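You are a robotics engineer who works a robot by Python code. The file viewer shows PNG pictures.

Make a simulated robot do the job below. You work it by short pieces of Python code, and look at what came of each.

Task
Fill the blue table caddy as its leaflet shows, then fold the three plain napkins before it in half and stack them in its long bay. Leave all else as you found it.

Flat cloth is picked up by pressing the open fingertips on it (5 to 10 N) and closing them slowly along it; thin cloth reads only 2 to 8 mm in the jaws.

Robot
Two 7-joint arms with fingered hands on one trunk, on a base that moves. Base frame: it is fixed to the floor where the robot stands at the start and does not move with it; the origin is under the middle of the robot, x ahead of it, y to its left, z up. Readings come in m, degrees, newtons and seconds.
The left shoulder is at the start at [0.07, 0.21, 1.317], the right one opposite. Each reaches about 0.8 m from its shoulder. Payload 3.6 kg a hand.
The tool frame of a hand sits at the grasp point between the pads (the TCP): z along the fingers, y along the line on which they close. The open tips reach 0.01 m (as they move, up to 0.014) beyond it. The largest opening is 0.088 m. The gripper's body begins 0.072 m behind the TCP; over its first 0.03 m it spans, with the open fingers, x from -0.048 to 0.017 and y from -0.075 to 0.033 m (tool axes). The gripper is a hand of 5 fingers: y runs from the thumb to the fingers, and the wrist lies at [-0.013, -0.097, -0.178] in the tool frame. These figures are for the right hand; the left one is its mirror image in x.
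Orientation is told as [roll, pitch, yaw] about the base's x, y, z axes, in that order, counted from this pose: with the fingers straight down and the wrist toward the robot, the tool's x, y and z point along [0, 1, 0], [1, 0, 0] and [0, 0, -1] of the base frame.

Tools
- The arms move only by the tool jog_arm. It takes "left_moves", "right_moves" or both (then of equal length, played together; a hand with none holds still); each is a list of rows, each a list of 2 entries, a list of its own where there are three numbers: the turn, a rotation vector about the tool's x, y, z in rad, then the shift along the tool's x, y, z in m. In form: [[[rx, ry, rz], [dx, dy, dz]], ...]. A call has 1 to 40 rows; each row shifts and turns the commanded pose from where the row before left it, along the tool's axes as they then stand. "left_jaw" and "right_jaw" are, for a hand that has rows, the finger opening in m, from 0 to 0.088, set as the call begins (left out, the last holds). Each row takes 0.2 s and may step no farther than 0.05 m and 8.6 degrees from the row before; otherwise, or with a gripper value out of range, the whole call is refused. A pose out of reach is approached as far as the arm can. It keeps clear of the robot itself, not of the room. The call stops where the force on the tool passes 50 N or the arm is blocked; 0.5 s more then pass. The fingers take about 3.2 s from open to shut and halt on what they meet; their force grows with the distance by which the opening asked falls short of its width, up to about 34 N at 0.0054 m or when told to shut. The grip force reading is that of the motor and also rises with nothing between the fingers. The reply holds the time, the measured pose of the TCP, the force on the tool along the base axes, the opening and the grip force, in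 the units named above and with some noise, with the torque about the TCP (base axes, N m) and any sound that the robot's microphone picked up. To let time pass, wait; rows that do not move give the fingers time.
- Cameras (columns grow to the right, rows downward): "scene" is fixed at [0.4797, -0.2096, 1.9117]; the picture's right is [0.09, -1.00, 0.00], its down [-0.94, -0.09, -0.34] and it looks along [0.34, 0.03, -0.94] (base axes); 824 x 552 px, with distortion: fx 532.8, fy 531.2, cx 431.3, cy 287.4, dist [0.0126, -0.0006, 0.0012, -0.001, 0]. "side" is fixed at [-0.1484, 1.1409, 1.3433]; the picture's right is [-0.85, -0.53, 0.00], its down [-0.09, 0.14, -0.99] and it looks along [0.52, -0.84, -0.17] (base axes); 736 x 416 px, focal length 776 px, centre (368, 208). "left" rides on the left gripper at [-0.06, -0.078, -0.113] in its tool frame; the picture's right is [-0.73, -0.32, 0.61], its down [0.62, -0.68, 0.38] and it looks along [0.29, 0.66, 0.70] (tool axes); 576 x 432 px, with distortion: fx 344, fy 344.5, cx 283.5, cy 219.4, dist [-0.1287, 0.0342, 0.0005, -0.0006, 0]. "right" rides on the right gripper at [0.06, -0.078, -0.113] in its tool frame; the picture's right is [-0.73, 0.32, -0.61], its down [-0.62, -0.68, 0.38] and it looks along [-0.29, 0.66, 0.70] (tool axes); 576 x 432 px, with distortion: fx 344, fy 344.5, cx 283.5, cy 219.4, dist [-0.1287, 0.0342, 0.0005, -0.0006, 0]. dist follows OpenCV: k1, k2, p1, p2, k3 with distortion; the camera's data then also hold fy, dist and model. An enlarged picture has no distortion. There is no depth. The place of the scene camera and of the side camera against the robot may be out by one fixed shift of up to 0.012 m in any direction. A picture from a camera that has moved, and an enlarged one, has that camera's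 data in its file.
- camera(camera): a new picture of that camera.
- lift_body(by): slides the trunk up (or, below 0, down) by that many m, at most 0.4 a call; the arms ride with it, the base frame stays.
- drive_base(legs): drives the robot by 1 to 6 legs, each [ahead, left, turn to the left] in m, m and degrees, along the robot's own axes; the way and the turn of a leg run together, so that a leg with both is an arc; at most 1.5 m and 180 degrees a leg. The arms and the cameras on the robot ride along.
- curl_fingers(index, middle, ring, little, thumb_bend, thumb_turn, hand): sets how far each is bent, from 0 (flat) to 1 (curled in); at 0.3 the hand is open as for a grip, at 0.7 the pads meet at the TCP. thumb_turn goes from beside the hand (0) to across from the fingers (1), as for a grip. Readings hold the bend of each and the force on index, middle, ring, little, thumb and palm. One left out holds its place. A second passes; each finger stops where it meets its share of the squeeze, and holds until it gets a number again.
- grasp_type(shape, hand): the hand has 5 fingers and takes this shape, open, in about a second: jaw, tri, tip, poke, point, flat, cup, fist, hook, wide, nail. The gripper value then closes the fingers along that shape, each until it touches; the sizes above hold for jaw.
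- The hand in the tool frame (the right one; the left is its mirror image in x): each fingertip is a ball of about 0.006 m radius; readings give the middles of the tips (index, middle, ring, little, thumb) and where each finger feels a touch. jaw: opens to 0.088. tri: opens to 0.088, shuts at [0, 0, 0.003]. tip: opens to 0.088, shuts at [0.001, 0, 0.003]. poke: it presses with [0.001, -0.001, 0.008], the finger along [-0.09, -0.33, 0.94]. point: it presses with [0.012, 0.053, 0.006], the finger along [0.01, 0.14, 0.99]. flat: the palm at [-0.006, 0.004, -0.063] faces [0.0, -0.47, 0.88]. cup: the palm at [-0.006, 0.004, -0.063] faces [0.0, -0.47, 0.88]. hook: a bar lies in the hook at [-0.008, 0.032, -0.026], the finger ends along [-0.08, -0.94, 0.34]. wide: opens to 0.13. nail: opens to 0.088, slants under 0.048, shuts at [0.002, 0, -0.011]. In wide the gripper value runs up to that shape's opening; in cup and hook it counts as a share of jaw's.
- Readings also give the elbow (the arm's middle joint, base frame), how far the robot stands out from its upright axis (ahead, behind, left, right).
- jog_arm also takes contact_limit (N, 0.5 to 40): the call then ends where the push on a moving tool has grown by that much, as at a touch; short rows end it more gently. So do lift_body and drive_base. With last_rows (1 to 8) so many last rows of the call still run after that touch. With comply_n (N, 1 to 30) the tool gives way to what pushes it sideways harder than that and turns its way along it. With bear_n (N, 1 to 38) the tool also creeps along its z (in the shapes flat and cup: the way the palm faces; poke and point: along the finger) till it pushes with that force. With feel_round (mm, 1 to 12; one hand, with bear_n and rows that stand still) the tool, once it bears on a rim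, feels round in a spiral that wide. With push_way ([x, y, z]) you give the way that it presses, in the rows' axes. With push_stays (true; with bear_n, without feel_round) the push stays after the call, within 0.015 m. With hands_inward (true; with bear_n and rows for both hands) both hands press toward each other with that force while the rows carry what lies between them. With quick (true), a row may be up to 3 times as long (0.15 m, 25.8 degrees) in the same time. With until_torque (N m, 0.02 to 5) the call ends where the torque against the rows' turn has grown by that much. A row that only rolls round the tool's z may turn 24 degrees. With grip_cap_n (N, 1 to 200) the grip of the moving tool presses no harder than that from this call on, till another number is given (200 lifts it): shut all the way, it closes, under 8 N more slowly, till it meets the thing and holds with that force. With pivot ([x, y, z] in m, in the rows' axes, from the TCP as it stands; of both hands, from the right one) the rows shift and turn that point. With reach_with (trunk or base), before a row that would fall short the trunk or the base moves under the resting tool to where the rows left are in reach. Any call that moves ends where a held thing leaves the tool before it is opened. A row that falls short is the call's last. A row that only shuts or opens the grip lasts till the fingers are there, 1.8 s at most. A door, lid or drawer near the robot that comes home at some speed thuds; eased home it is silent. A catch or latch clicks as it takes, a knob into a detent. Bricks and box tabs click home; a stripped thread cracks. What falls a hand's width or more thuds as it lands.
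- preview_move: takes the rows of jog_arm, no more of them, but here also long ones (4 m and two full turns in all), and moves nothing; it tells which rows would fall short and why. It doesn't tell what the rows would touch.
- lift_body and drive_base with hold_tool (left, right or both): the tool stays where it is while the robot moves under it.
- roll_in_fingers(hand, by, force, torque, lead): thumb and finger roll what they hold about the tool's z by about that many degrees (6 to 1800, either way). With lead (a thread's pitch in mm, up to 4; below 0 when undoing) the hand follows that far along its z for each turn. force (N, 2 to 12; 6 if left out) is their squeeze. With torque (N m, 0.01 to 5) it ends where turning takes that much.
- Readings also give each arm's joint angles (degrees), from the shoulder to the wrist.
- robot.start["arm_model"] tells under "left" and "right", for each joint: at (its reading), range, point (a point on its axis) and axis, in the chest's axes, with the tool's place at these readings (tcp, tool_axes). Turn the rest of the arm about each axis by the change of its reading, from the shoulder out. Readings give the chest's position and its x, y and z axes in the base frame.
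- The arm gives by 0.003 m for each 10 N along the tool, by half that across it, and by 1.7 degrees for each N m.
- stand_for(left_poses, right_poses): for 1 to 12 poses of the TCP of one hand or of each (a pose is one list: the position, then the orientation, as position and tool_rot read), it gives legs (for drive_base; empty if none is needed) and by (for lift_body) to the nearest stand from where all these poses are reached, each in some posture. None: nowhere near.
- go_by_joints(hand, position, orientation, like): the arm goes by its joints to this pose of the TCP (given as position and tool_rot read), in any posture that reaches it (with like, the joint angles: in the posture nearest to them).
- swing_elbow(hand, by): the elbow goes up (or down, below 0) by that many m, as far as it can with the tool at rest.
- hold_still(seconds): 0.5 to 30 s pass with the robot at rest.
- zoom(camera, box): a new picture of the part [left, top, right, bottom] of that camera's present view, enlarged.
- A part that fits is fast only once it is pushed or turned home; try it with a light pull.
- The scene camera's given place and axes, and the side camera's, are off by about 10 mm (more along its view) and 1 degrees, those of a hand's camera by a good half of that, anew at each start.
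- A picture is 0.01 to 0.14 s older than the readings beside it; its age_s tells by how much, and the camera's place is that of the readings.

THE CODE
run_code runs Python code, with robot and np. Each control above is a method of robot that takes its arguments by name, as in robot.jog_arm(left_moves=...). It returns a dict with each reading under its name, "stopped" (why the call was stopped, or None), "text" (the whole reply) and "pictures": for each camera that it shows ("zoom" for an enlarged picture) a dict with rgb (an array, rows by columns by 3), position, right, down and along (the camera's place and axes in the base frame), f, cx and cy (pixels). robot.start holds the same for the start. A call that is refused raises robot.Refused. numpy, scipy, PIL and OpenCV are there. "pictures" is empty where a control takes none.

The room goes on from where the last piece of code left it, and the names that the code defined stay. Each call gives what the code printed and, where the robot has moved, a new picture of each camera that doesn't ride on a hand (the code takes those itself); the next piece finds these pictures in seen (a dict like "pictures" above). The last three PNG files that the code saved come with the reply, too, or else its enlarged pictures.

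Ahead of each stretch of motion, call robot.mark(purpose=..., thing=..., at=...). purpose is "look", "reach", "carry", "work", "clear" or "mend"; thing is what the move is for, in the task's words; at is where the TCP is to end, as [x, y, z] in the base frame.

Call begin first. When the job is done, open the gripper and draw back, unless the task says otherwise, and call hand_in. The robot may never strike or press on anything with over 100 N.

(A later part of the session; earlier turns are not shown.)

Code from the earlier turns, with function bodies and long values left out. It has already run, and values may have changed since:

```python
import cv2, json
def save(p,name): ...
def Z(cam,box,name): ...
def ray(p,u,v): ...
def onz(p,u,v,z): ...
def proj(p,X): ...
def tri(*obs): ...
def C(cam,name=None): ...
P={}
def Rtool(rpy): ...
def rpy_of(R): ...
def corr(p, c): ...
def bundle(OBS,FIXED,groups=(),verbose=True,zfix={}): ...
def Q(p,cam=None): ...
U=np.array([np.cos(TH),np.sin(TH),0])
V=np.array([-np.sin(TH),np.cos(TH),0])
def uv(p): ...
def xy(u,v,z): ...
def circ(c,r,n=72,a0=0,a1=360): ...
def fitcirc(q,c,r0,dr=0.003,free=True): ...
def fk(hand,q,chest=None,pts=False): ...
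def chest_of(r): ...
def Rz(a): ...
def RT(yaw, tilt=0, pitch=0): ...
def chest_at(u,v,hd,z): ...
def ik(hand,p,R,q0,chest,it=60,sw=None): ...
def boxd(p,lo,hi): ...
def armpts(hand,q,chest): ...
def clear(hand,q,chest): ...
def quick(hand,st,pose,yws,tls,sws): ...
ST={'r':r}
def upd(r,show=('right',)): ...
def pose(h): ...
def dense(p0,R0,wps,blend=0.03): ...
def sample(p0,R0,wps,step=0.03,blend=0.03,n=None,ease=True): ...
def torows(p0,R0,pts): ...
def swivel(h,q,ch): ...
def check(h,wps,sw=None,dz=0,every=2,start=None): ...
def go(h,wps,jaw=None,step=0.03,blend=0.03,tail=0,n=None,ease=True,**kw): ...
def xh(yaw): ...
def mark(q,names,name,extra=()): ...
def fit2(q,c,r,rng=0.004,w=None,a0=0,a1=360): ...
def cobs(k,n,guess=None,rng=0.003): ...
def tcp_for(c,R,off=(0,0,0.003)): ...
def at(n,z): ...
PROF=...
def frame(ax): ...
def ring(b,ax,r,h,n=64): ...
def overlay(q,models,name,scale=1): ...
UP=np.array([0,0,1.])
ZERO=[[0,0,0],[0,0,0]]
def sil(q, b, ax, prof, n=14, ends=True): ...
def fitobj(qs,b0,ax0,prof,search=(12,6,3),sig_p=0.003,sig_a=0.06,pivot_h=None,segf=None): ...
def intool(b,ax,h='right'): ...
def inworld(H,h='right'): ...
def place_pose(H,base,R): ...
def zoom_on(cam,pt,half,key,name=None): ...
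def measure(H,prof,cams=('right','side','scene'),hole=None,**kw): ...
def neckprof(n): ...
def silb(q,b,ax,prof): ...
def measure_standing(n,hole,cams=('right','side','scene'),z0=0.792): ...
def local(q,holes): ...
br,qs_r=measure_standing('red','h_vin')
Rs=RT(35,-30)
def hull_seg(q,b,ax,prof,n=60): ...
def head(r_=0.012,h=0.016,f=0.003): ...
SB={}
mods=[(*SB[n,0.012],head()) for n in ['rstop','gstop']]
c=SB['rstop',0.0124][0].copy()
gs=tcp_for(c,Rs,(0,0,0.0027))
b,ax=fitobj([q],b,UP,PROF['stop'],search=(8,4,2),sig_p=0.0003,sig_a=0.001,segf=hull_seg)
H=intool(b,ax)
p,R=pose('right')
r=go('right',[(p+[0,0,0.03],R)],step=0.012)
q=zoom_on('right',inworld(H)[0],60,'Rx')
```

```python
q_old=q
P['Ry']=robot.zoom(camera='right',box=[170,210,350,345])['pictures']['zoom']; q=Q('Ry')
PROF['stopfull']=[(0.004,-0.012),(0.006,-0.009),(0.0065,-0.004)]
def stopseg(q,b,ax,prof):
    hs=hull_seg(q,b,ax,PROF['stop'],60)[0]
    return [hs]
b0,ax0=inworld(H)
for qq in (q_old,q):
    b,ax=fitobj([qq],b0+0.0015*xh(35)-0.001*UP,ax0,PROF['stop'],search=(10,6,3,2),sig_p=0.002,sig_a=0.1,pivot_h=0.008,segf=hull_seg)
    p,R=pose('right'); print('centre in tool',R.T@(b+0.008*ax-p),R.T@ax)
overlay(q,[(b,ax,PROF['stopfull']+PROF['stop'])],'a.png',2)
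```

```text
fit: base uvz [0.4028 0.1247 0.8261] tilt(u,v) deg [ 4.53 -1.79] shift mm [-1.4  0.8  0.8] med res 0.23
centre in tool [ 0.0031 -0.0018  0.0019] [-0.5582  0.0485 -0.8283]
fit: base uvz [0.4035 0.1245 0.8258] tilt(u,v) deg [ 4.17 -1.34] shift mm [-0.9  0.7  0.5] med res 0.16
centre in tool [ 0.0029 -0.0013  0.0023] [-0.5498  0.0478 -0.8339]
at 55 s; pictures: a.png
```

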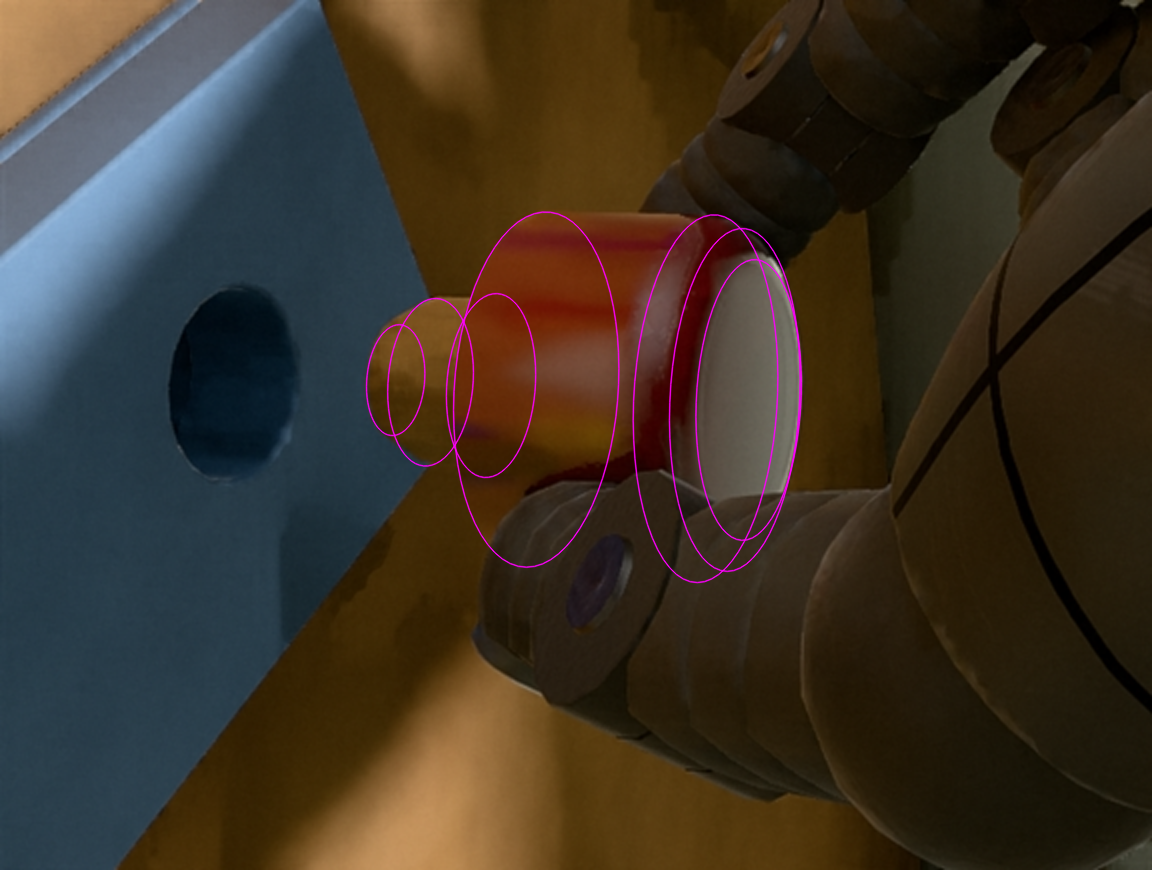

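```python
H=intool(b,ax)
r=upd(robot.jog_arm(right_moves=[ZERO]*3,grip_cap_n=7)); print(r['right_fingertips'],r['right_finger forces'],r['clock'])
def stop_in_tool(H,name='a.png'):
    P['Ry']=robot.zoom(camera='right',box=[170,210,350,345])['pictures']['zoom']; q=Q('Ry')
    b,ax=fitobj([q],*inworld(H),PROF['stop'],search=(10,6,3,2),sig_p=0.002,sig_a=0.1,pivot_h=0.008,segf=hull_seg)
    p,R=pose('right'); print('centre in tool',R.T@(b+0.008*ax-p),R.T@ax)
    overlay(q,[(b,ax,PROF['stopfull']+PROF['stop'])],name,2)
    return intool(b,ax)
H=stop_in_tool(H)
```

```text
right uvz [0.406  0.1241 0.8374] rot [-29.9, -0.1, 27.5] F [0.1, 1.9, -0.6] w 0.018 g 7.3 q [-4.5, 66.8, 9.9, 45.8, 100.9, -38.5, -88.0] elbow [0.034 0.275 1.072]
["right joints allow a turn about the tool's z of: [20.0, -20.0]"]
[[0.0003, 0.0138, 0.004], [-0.0076, -0.002, -0.0486], [-0.0211, -0.0037, -0.0547], [-0.031, -0.004, -0.0586], [0.0019, -0.0168, 0.0028]] [6.7, 0.0, 0.0, 0.1, 6.8, 0.0] 55.7
fit: base uvz [0.4068 0.1233 0.8252] tilt(u,v) deg [-2.37 -3.02] shift mm [ 2.1 -1.8 -0.7] med res 0.09
centre in tool [ 0.001  -0.0004  0.0042] [-0.5141 -0.0625 -0.8554]
at 56 s; pictures: scene, side, a.png
```

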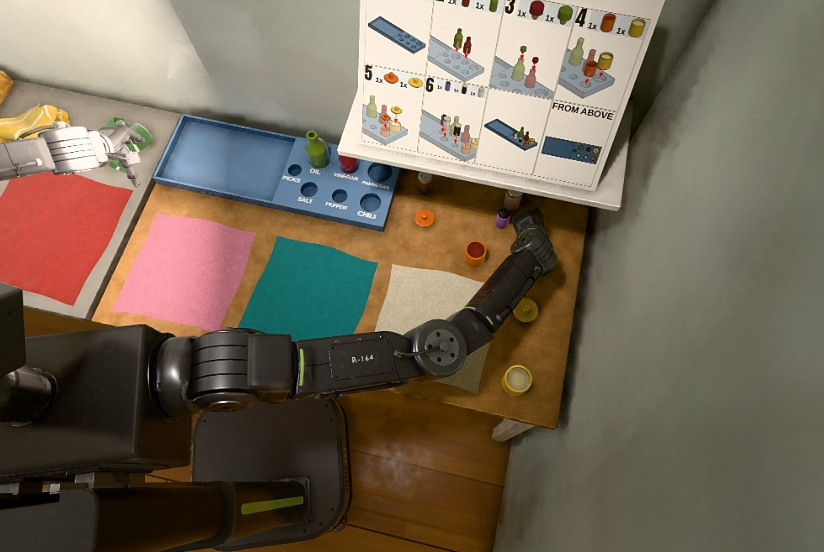

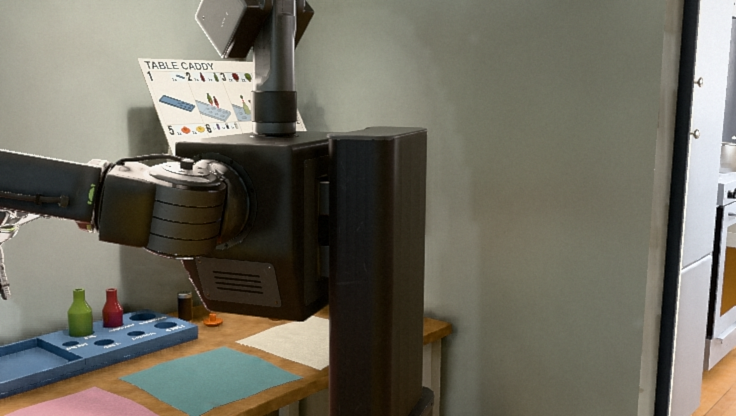

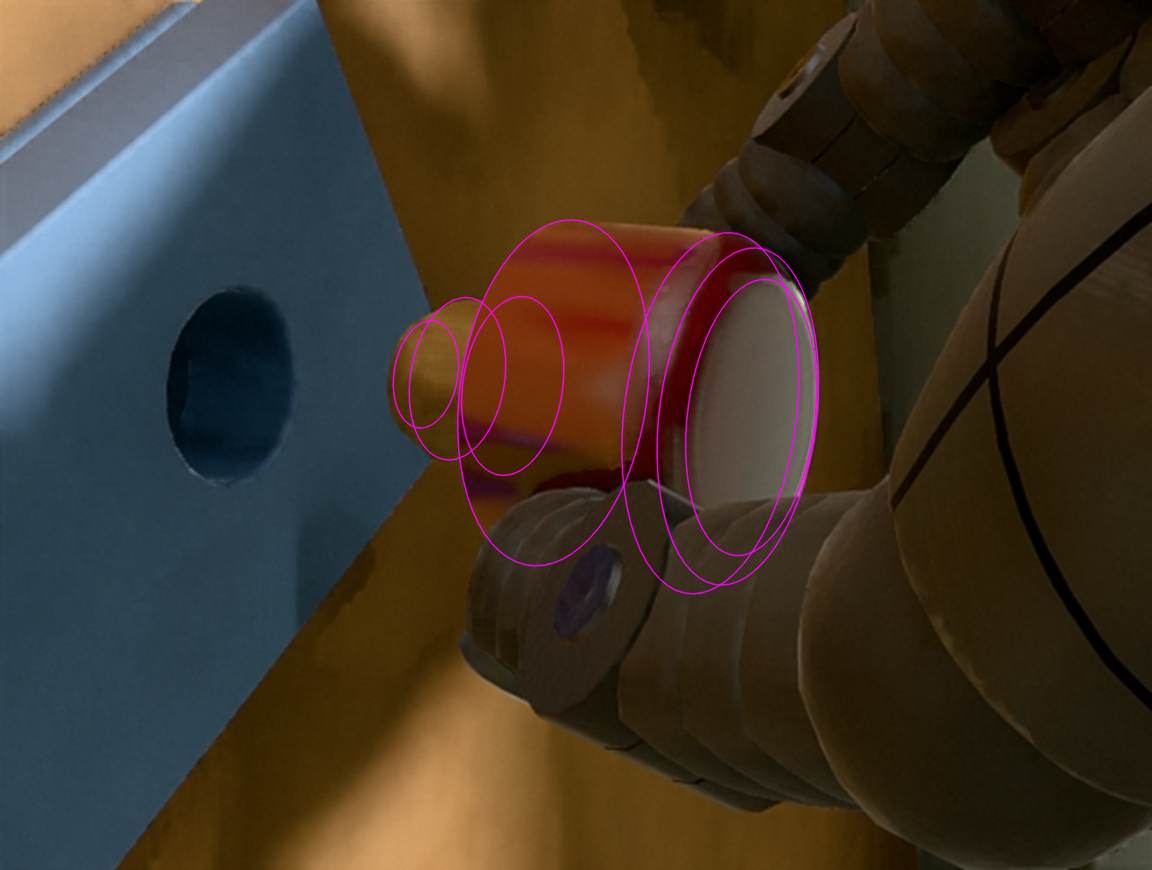

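```python
mouth_r=np.array([br[0],br[1],0.8921])
Hn=(H[0],Rs.T@UP)
pf,Rf=place_pose(H,mouth_r+[0,0,0.0175],RT(25,-30)); print(uv(pf),rpy_of(Rf))
W=[(xy(0.385,0.165,0.875),Rs),(xy(0.335,0.40,0.905),RT(35,-30)),(xy(0.395,0.57,0.918),RT(44,-32)),(pf,Rf)]
check('right',W,every=2)
```

```text
[0.4972 0.5814 0.9217] [-31.0046   3.5836  17.2686]
0 [0.403 0.13  0.843] e0.000 [ -9.  68.  11.  50. 101. -37. -84.] sw79 {'shelf': (0.064, 'wrist'), 'wall': (0.099, 'wrist')}
2 [0.386 0.165 0.873] e0.000 [-41.  72.  31.  70.  96. -30. -64.] sw92 {'shelf': (0.052, 'wrist'), 'wall': (0.135, 'wrist')}
4 [0.373 0.221 0.882] e0.000 [-56.  71.  42.  87.  75. -28. -38.] sw94 {'shelf': (0.056, 'wrist'), 'wall': (0.182, 'elbow')}
6 [0.361 0.278 0.889] e0.000 [-56.  68.  43. 100.  57. -34. -18.] sw91 {'shelf': (0.062, 'wrist'), 'wall': (0.182, 'elbow')}
8 [0.349 0.335 0.897] e0.000 [-52.  67.  39. 111.  44. -41.  -4.] sw88 {'shelf': (0.07, 'wrist'), 'wall': (0.184, 'elbow')}
10 [0.337 0.391 0.904] e0.000 [-47.  69.  33. 121.  34. -49.   8.] sw87 {'shelf': (0.075, 'flange'), 'wall': (0.187, 'elbow')}
12 [0.351 0.447 0.909] e0.000 [-37.  84.  15. 122.  29. -49.  26.] sw97 {'shelf': (0.063, 'flange'), 'wall': (0.195, 'elbow')}
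14 [0.371 0.502 0.913] e0.000 [-50. 110.  18. 120.  23. -45.  55.] sw120 {'shelf': (0.047, 'wrist'), 'wall': (0.221, 'flange')}
16 [0.39  0.557 0.917] e0.000 [-58. 122.  26. 117.  24. -45.  61.] sw125 {'shelf': (0.036, 'wrist'), 'wall': (0.202, 'flange')}
18 [0.439 0.575 0.92 ] e0.000 [-63. 133.  30. 104.  38. -44.  63.] sw131 {'shelf': (0.01, 'fore'), 'wall': (0.15, 'flange')}
20 [0.488 0.58  0.921] e0.000 [-66. 144.  28.  87.  55. -41.  59.] sw139 {'shelf': (0.011, 'fore'), 'wall': (0.094, 'flange')}
21 [0.497 0.581 0.922] e0.003 [-66. 147.  26.  84.  59. -40.  59.] sw142 {'shelf': (0.018, 'fore'), 'wall': (0.083, 'flange')}
every row is in reach
right fingertips at the last pose, as now bent (base frame): [[1.181, 0.054, 0.917], [1.162, 0.071, 0.967], [1.164, 0.062, 0.979], [1.166, 0.056, 0.988], [1.15, 0.047, 0.919]]
at 56 s; pictures: scene, side
```

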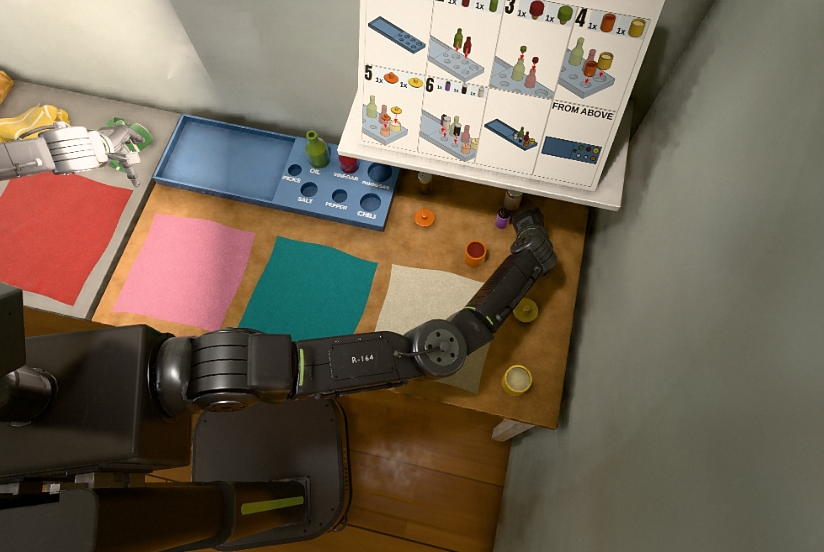

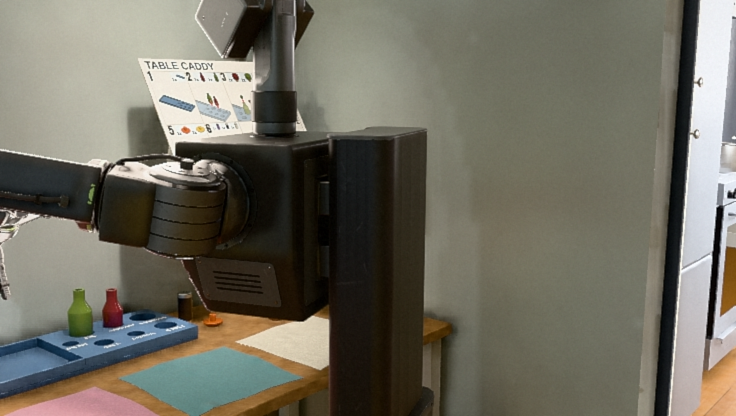

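```python
def simulate(h,wps):
    p0,R0=pose(h); q=ST['r'][h+'_joint angles']; ch=chest_of(ST['r']); worst=9; em=0
    for p,R in sample(p0,R0,wps):
        q,e=ik(h,p,R,q,ch); worst=min(worst,clear(h,q,ch)['shelf'][0]); em=max(em,e)
    return worst,swivel(h,q,ch),em,q.round()
r=go('right',W[:2],step=0.033)
s=simulate('right',W[2:]); print(s)
if s[0]>0.015 and s[1]<60:
    r=go('right',W[2:],step=0.028)
    H=stop_in_tool(H)
```

```text
right uvz [0.3354 0.4004 0.9046] rot [-30.3, 0.1, 26.9] F [-0.3, 2.0, -0.2] w 0.0177 g 6.9 q [-37.3, 63.2, 27.3, 122.3, 33.2, -55.1, 2.9] elbow [-0.038  0.253  1.075]
["right joints allow a turn about the tool's z of: [120.0, -220.0]"]
  err mm [ 0.4  0.4 -0.4] deg 0.5 sw 78 shelf (np.float64(0.076), 'flange') chest z 1.1908
(np.float64(0.022), np.float64(47.860631200248925), np.float64(8.846441215614659e-05), array([ 43.,  36., -32.,  84.,  15., -79.,   4.]))
right uvz [0.4969 0.5826 0.9221] rot [-30.7, 3.6, 17.4] F [0.0, 2.3, -0.5] w 0.018 g 7.4 q [42.3, 35.6, -30.1, 84.8, 14.2, -80.1, 2.9] elbow [0.156 0.445 1.017]
["right joints allow a turn about the tool's z of: [10.0, -80.0]"]
  err mm [-0.3  1.2  0.4] deg 0.3 sw 47 shelf (np.float64(0.023), 'fore') chest z 1.1908
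fit: base uvz [0.4969 0.5798 0.9101] tilt(u,v) deg [3.95 2.05] shift mm [ 0.4 -1.2  0.1] med res 0.11
centre in tool [-0.0001 -0.0003  0.0047] [-0.5078  0.0148 -0.8614]
at 62 s; pictures: scene, side, a.png
```

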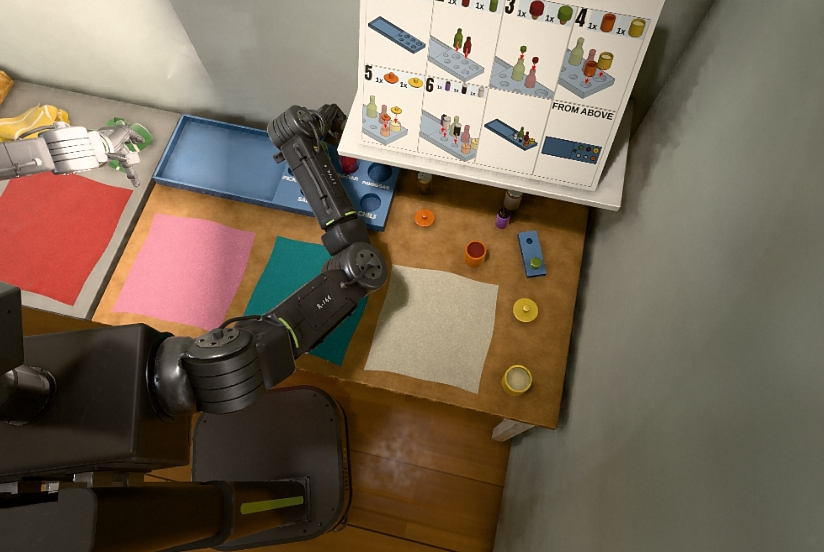

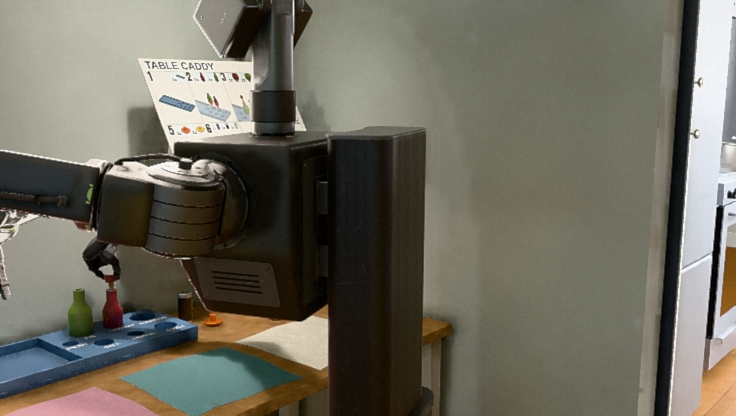

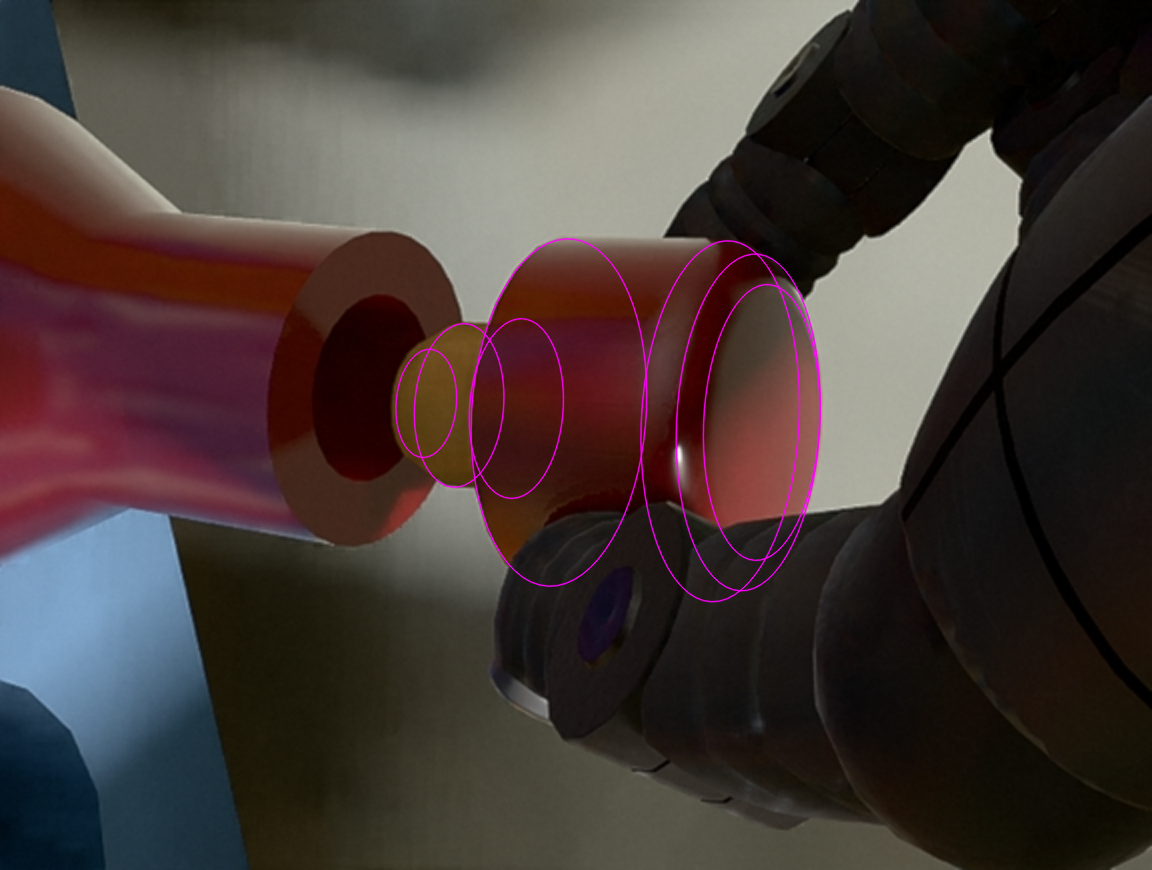

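```python
q=Q('Ry')
f,rr,sc=fit2(q,mouth_r,0.0119,0.002); print('mouth',((uv(f)-uv(mouth_r))*1000).round(1),rr,sc)
f2,rr,sc=fit2(q,mouth_r,0.007,0.002); print('mouth',((uv(f2)-uv(mouth_r))*1000).round(1),rr,sc)
qd=zoom_on('side',mouth_r+[0,0,0.012],22,'Dx'); b,ax=inworld(H)
overlay(qd,[(b,ax,PROF['stopfull']+PROF['stop']),(mouth_r,UP,[(0.0119,0)])],'b.png')
```

```text
mouth [ 0.1 -0.6  0. ] 0.01198729092500457 1.655727349295615
mouth [ 0.2 -0.6  0. ] 0.00707311799302541 1.7746061631345544
at 62 s; pictures: b.png
```

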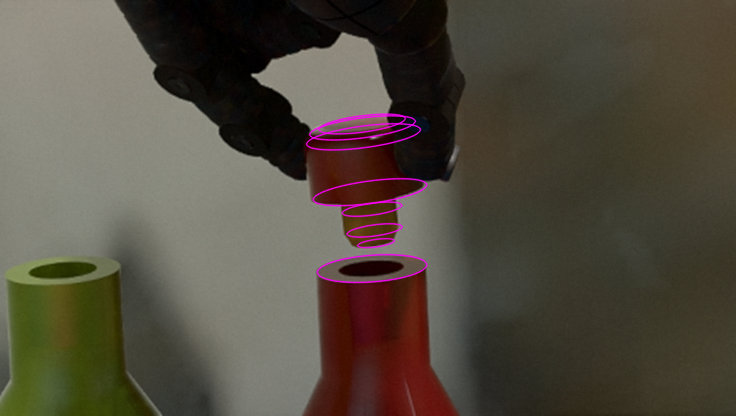

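```python
robot.mark(purpose='work',thing='red stopper',at=(mouth_r+[0,0,0.012]).tolist())
def insert(H,tgt,h1,h2,limit=8,step=0.004,n1=2,R=None,**kw):
    p0,R0=pose('right')
    p1,R1=place_pose(H,tgt+[0,0,h1],R0 if R is None else R); p2=p1+[0,0,h2-h1]
    pts=sample(p0,R0,[(p1,R1)],n=n1,ease=False)+sample(p1,R1,[(p2,R1)],step=step,ease=False)
    r=upd(robot.jog_arm(right_moves=torows(p0,R0,pts),contact_limit=limit,**kw))
    print('held base - target mm',((uv(inworld(H)[0])-uv(tgt))*1000).round(1))
    return r
r=insert(H,f2,0.0145,-0.003,limit=7)
H=stop_in_tool(H)
qd=zoom_on('side',mouth_r+[0,0,0.012],22,'Dx','b.png')
```

```text
right uvz [0.496  0.5816 0.903 ] rot [-30.8, -1.0, 17.4] F [0.7, 3.0, 3.6] w 0.0175 g 7.5 q [37.7, 36.4, -29.4, 86.6, 10.9, -74.0, 6.9] elbow [0.142 0.436 1.004]
["right joints allow a turn about the tool's z of: [100.0, -90.0]"]
held base - target mm [-0.4 -0.2 -1.1]
fit: base uvz [0.4959 0.5795 0.8921] tilt(u,v) deg [0.92 1.03] shift mm [-0.8  0.5  1.1] med res 0.20
centre in tool [-0.     -0.0009  0.0034] [-0.5035  0.0396 -0.8631]
at 64 s; pictures: scene, side, a.png, b.png
```

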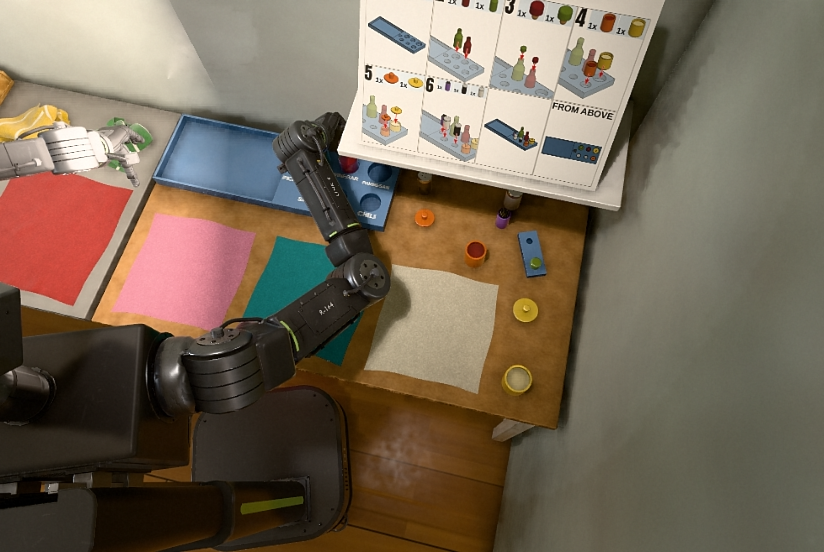

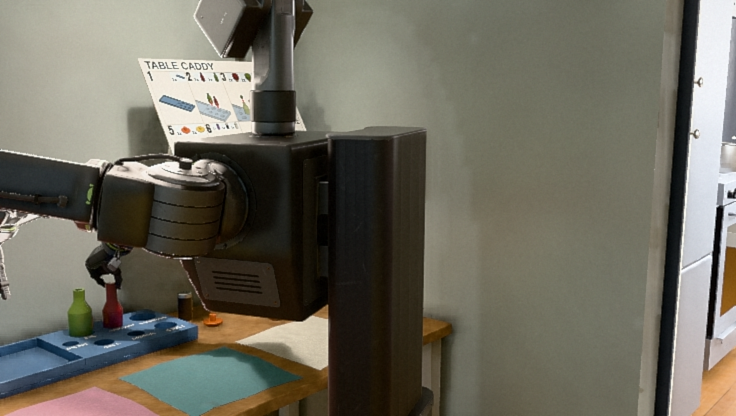

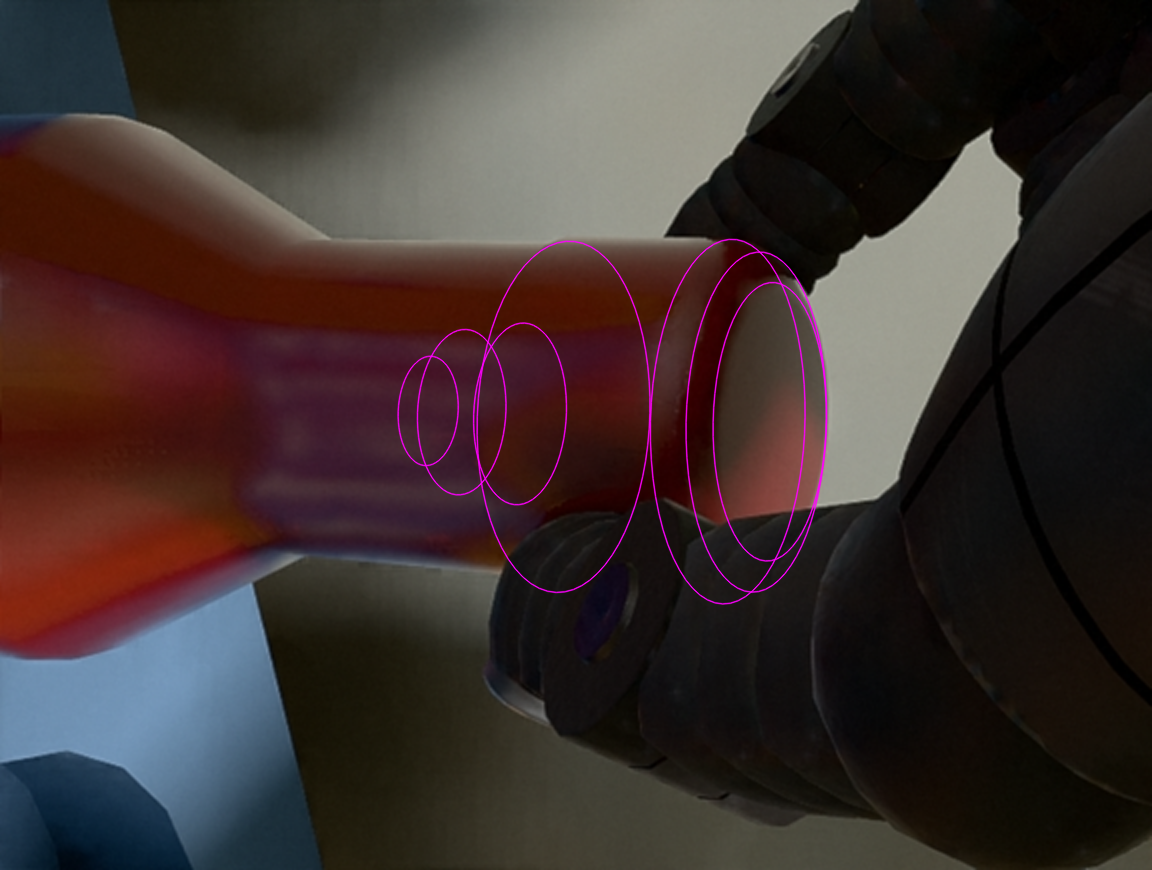

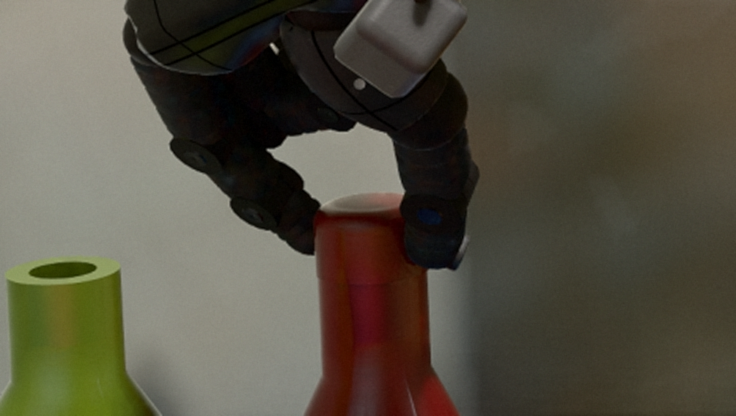

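```python
p,R=pose('right'); dn=(R.T@[0,0,-1.])
r=upd(robot.jog_arm(right_moves=[ZERO]+[[[0,0,0],(dn*0.0012).tolist()]]*5,grip_cap_n=16,contact_limit=12))
qd=zoom_on('side',mouth_r+[0,0,0.0],22,'Dx','a.png')
p2,R=pose('right')
r=go('right',[(np.array([p2[0],p2[1],0.904+0.0035]),R)],n=3,ease=False,tail=1)
qd=zoom_on('side',mouth_r+[0,0,0.0],22,'Dx','b.png')
H=stop_in_tool(H,'c.png')
```

```text
right uvz [0.4963 0.5822 0.9011] rot [-30.9, -1.2, 17.4] F [-0.1, 1.4, 11.7] w 0.017 g 16.1 q [37.6, 36.2, -29.5, 86.1, 10.5, -73.4, 7.1] elbow [0.142 0.437 1.003]
["right joints allow a turn about the tool's z of: [100.0, -90.0]"]
right uvz [0.4966 0.5818 0.9025] rot [-30.8, -0.9, 17.4] F [0.1, 1.5, 3.0] w 0.017 g 16.4 q [37.7, 36.3, -29.4, 86.4, 10.9, -74.0, 6.8] elbow [0.142 0.436 1.004]
["right joints allow a turn about the tool's z of: [100.0, -90.0]"]
  err mm [ 0.4 -0.5 -5. ] deg 0.3 sw 47 shelf (np.float64(0.039), 'fore') chest z 1.1907
fit: base uvz [0.496  0.5797 0.8922] tilt(u,v) deg [0.99 0.51] shift mm [-0.5  0.1  0.7] med res 0.22
centre in tool [-0.0002 -0.0014  0.0027] [-0.5111  0.0352 -0.8588]
at 67 s; pictures: scene, side, a.png, b.png, c.png
```

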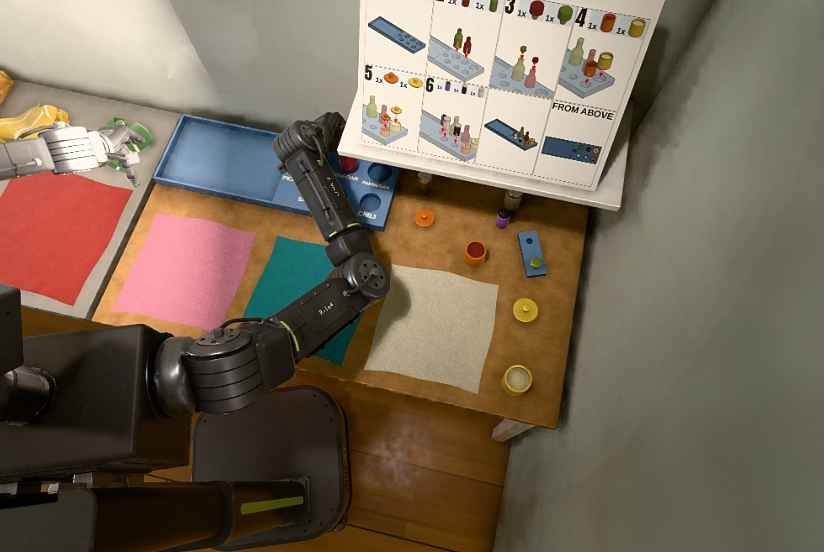

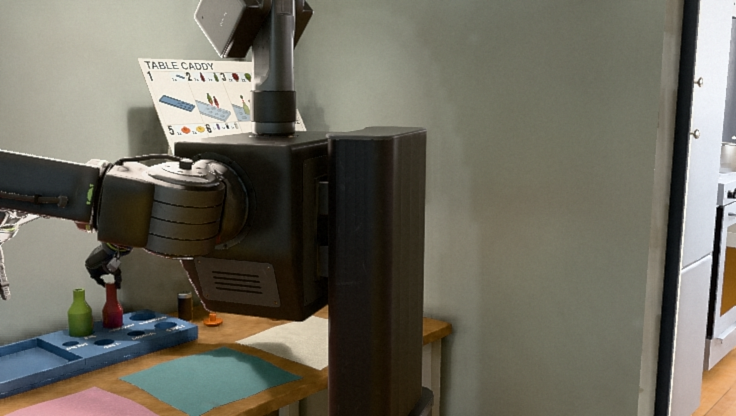

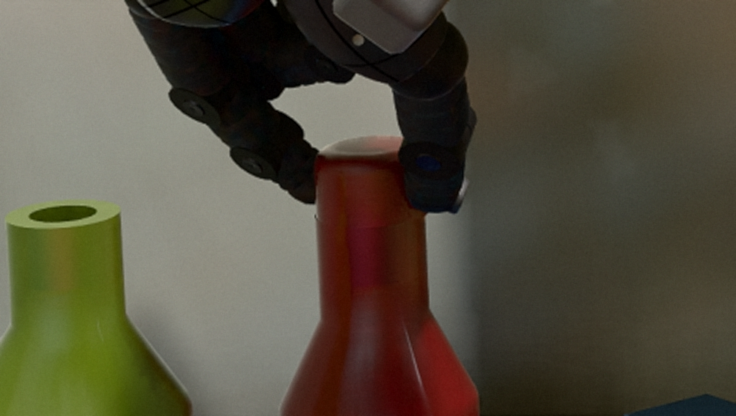

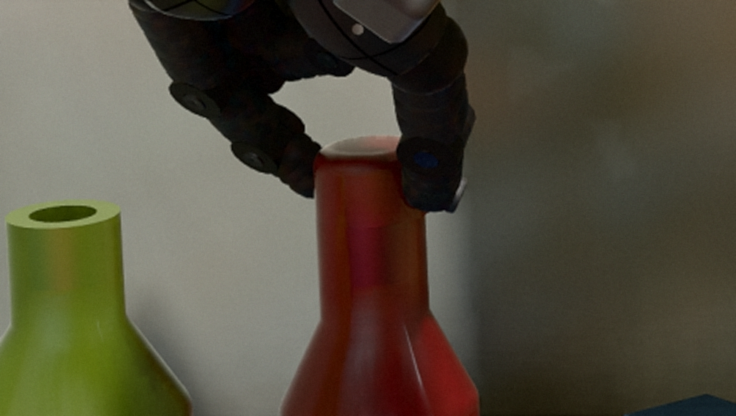

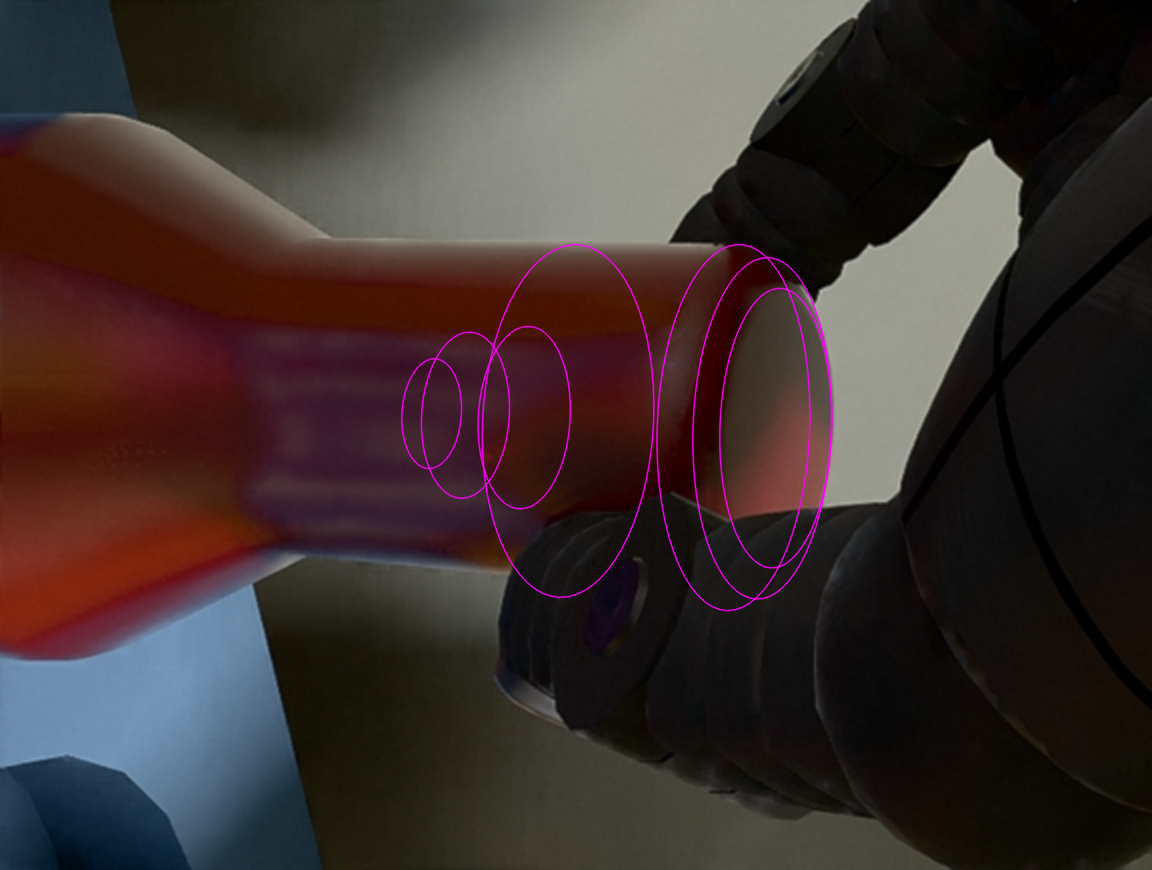

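```python
r=upd(robot.jog_arm(right_moves=[[[0,0,0],(-dn*0.0022).tolist()]]*2+[ZERO]*2))
qd=zoom_on('side',mouth_r+[0,0,0.0],22,'Dx','b.png')
H=stop_in_tool(H,'c.png')
```

```text
right uvz [0.4968 0.5817 0.9063] rot [-30.7, -0.9, 17.4] F [0.0, 1.8, -0.7] w 0.0173 g 16.1 q [38.0, 36.4, -29.2, 86.9, 11.2, -74.6, 6.6] elbow [0.143 0.436 1.005]
["right joints allow a turn about the tool's z of: [100.0, -90.0]"]
fit: base uvz [0.4931 0.5824 0.8968] tilt(u,v) deg [ 7.9  -6.19] shift mm [-1.9  2.1  0.7] med res 0.27
centre in tool [ 0.0016 -0.0025  0.0008] [-0.6363  0.0945 -0.7656]
at 68 s; pictures: scene, side, b.png, c.png
```

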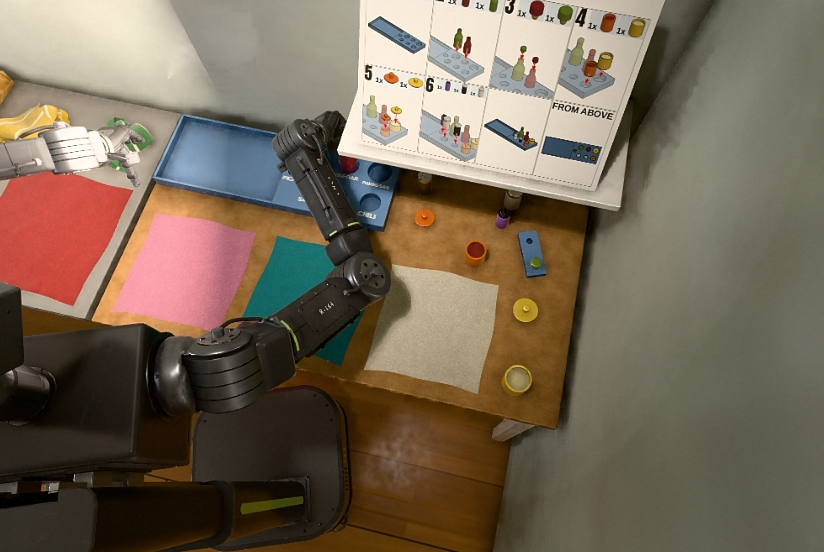

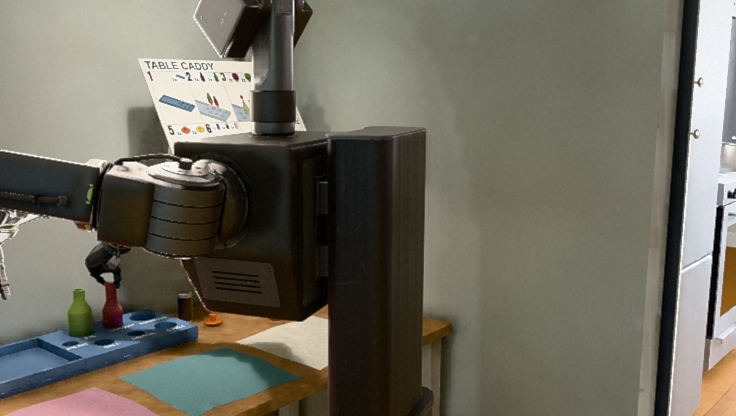

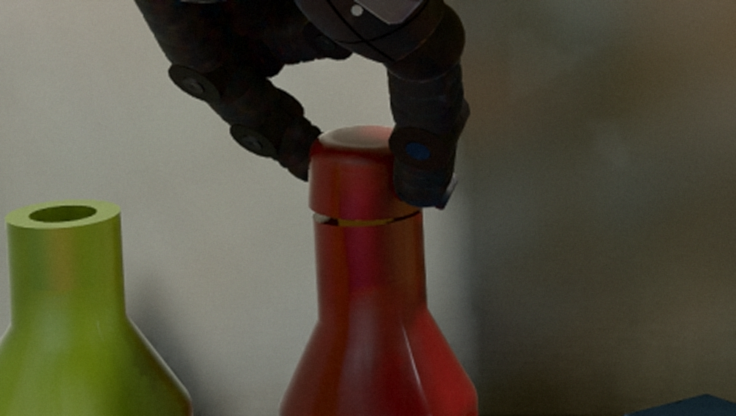

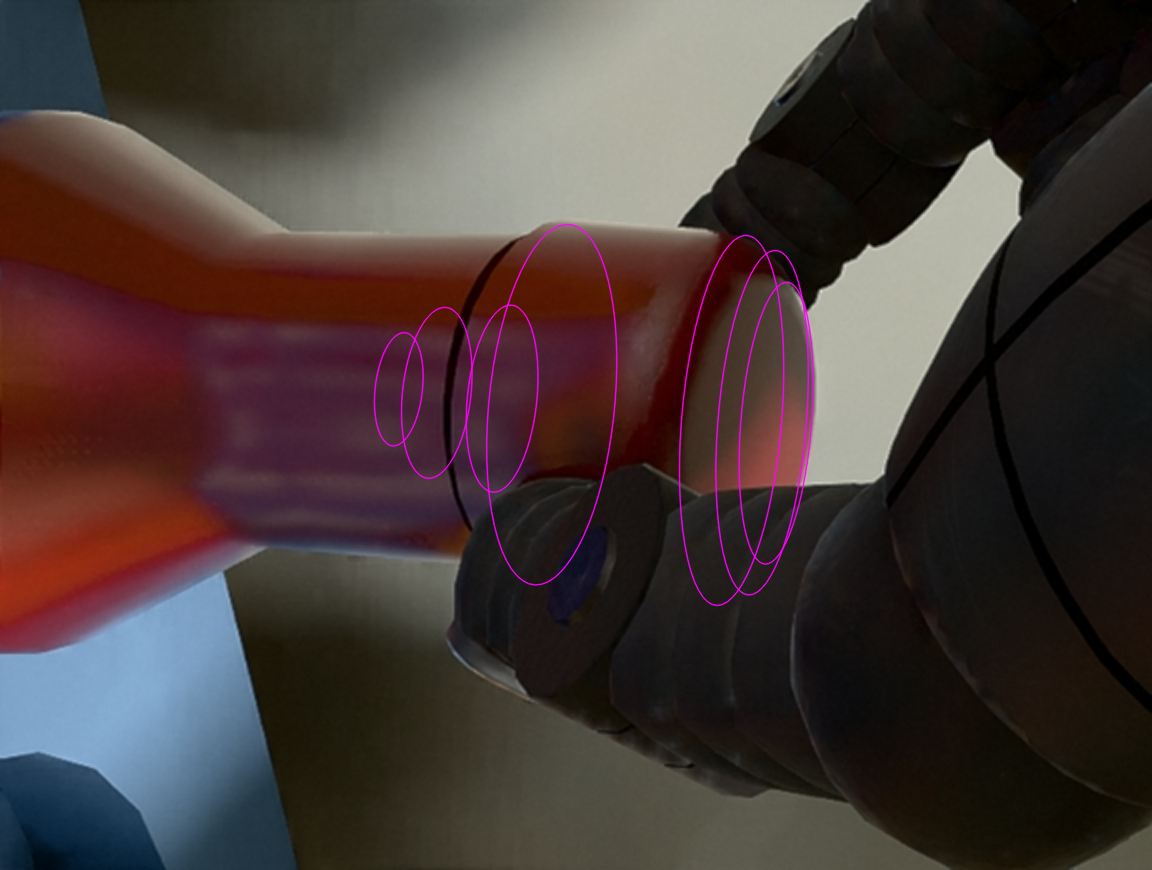

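```python
r=upd(robot.jog_arm(right_moves=[[[0,0,0],(dn*0.002).tolist()]]*9+[ZERO],grip_cap_n=24,contact_limit=22))
qd=zoom_on('side',mouth_r+[0,0,0.0],22,'Dx','a.png')
print(r['right_fingertips'],r['right_finger forces'])
```

```text
STOPPED: stopped in row 10 (right hand): the force on the tool changed by as much as was asked; the commanded pose now lies on the row's line, as far along as the tool got
right uvz [0.4979 0.5836 0.9017] rot [-30.9, -1.7, 17.2] F [-1.5, 2.5, 6.7] w 0.0155 g 23.4 q [37.5, 35.9, -29.4, 86.3, 10.0, -73.3, 7.4] elbow [0.142 0.438 1.003]
["right joints allow a turn about the tool's z of: [100.0, -90.0]", "stopped in row 10 (right hand): the force on the tool changed by as much as was asked; the commanded pose now lies on the row's line, as far along as the tool got"]
[[0.0004, 0.0142, 0.0026], [-0.0076, -0.002, -0.0486], [-0.0211, -0.0037, -0.0547], [-0.031, -0.004, -0.0586], [-0.0024, -0.0152, 0.0016]] [23.9, 0.1, 0.1, 0.0, 25.4, 0.0]
at 70 s; pictures: scene, side, a.png
```

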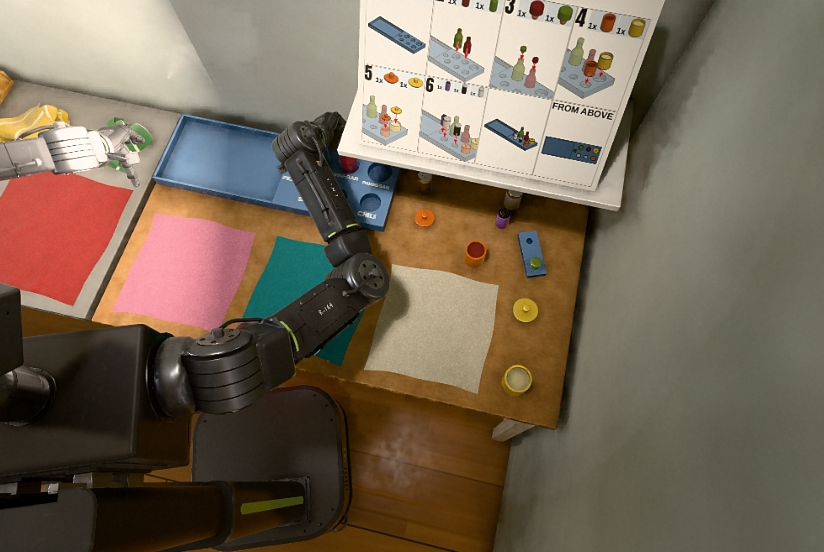

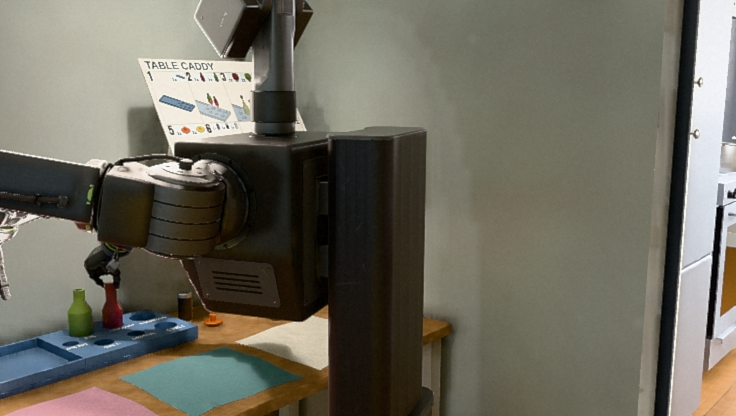

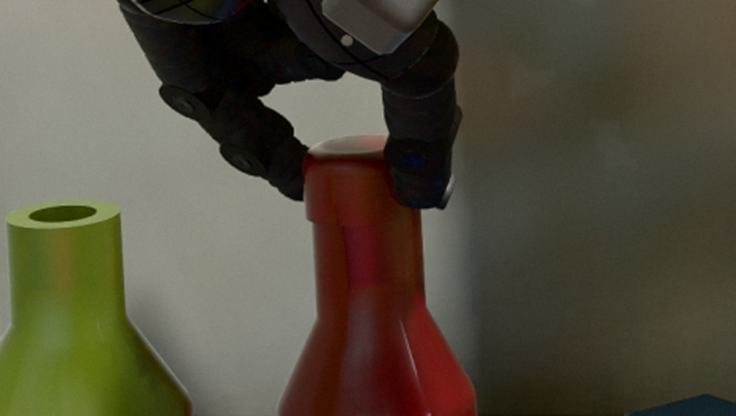

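```python
side=R.T@(-0.001*U-0.0015*V)
r=upd(robot.jog_arm(right_moves=[[[0,0,0],(-dn*0.0027+side/2).tolist()]]*2+[ZERO]*2,grip_cap_n=7))
qd=zoom_on('side',mouth_r+[0,0,0.0],22,'Dx','b.png')
```

```text
right uvz [0.4969 0.5813 0.9041] rot [-30.9, -1.6, 17.2] F [0.1, 2.8, -0.8] w 0.016 g 7.5 q [37.3, 36.4, -29.1, 87.1, 10.4, -73.9, 7.2] elbow [0.141 0.435 1.003]
["right joints allow a turn about the tool's z of: [100.0, -90.0]"]
at 72 s; pictures: scene, side, b.png
```

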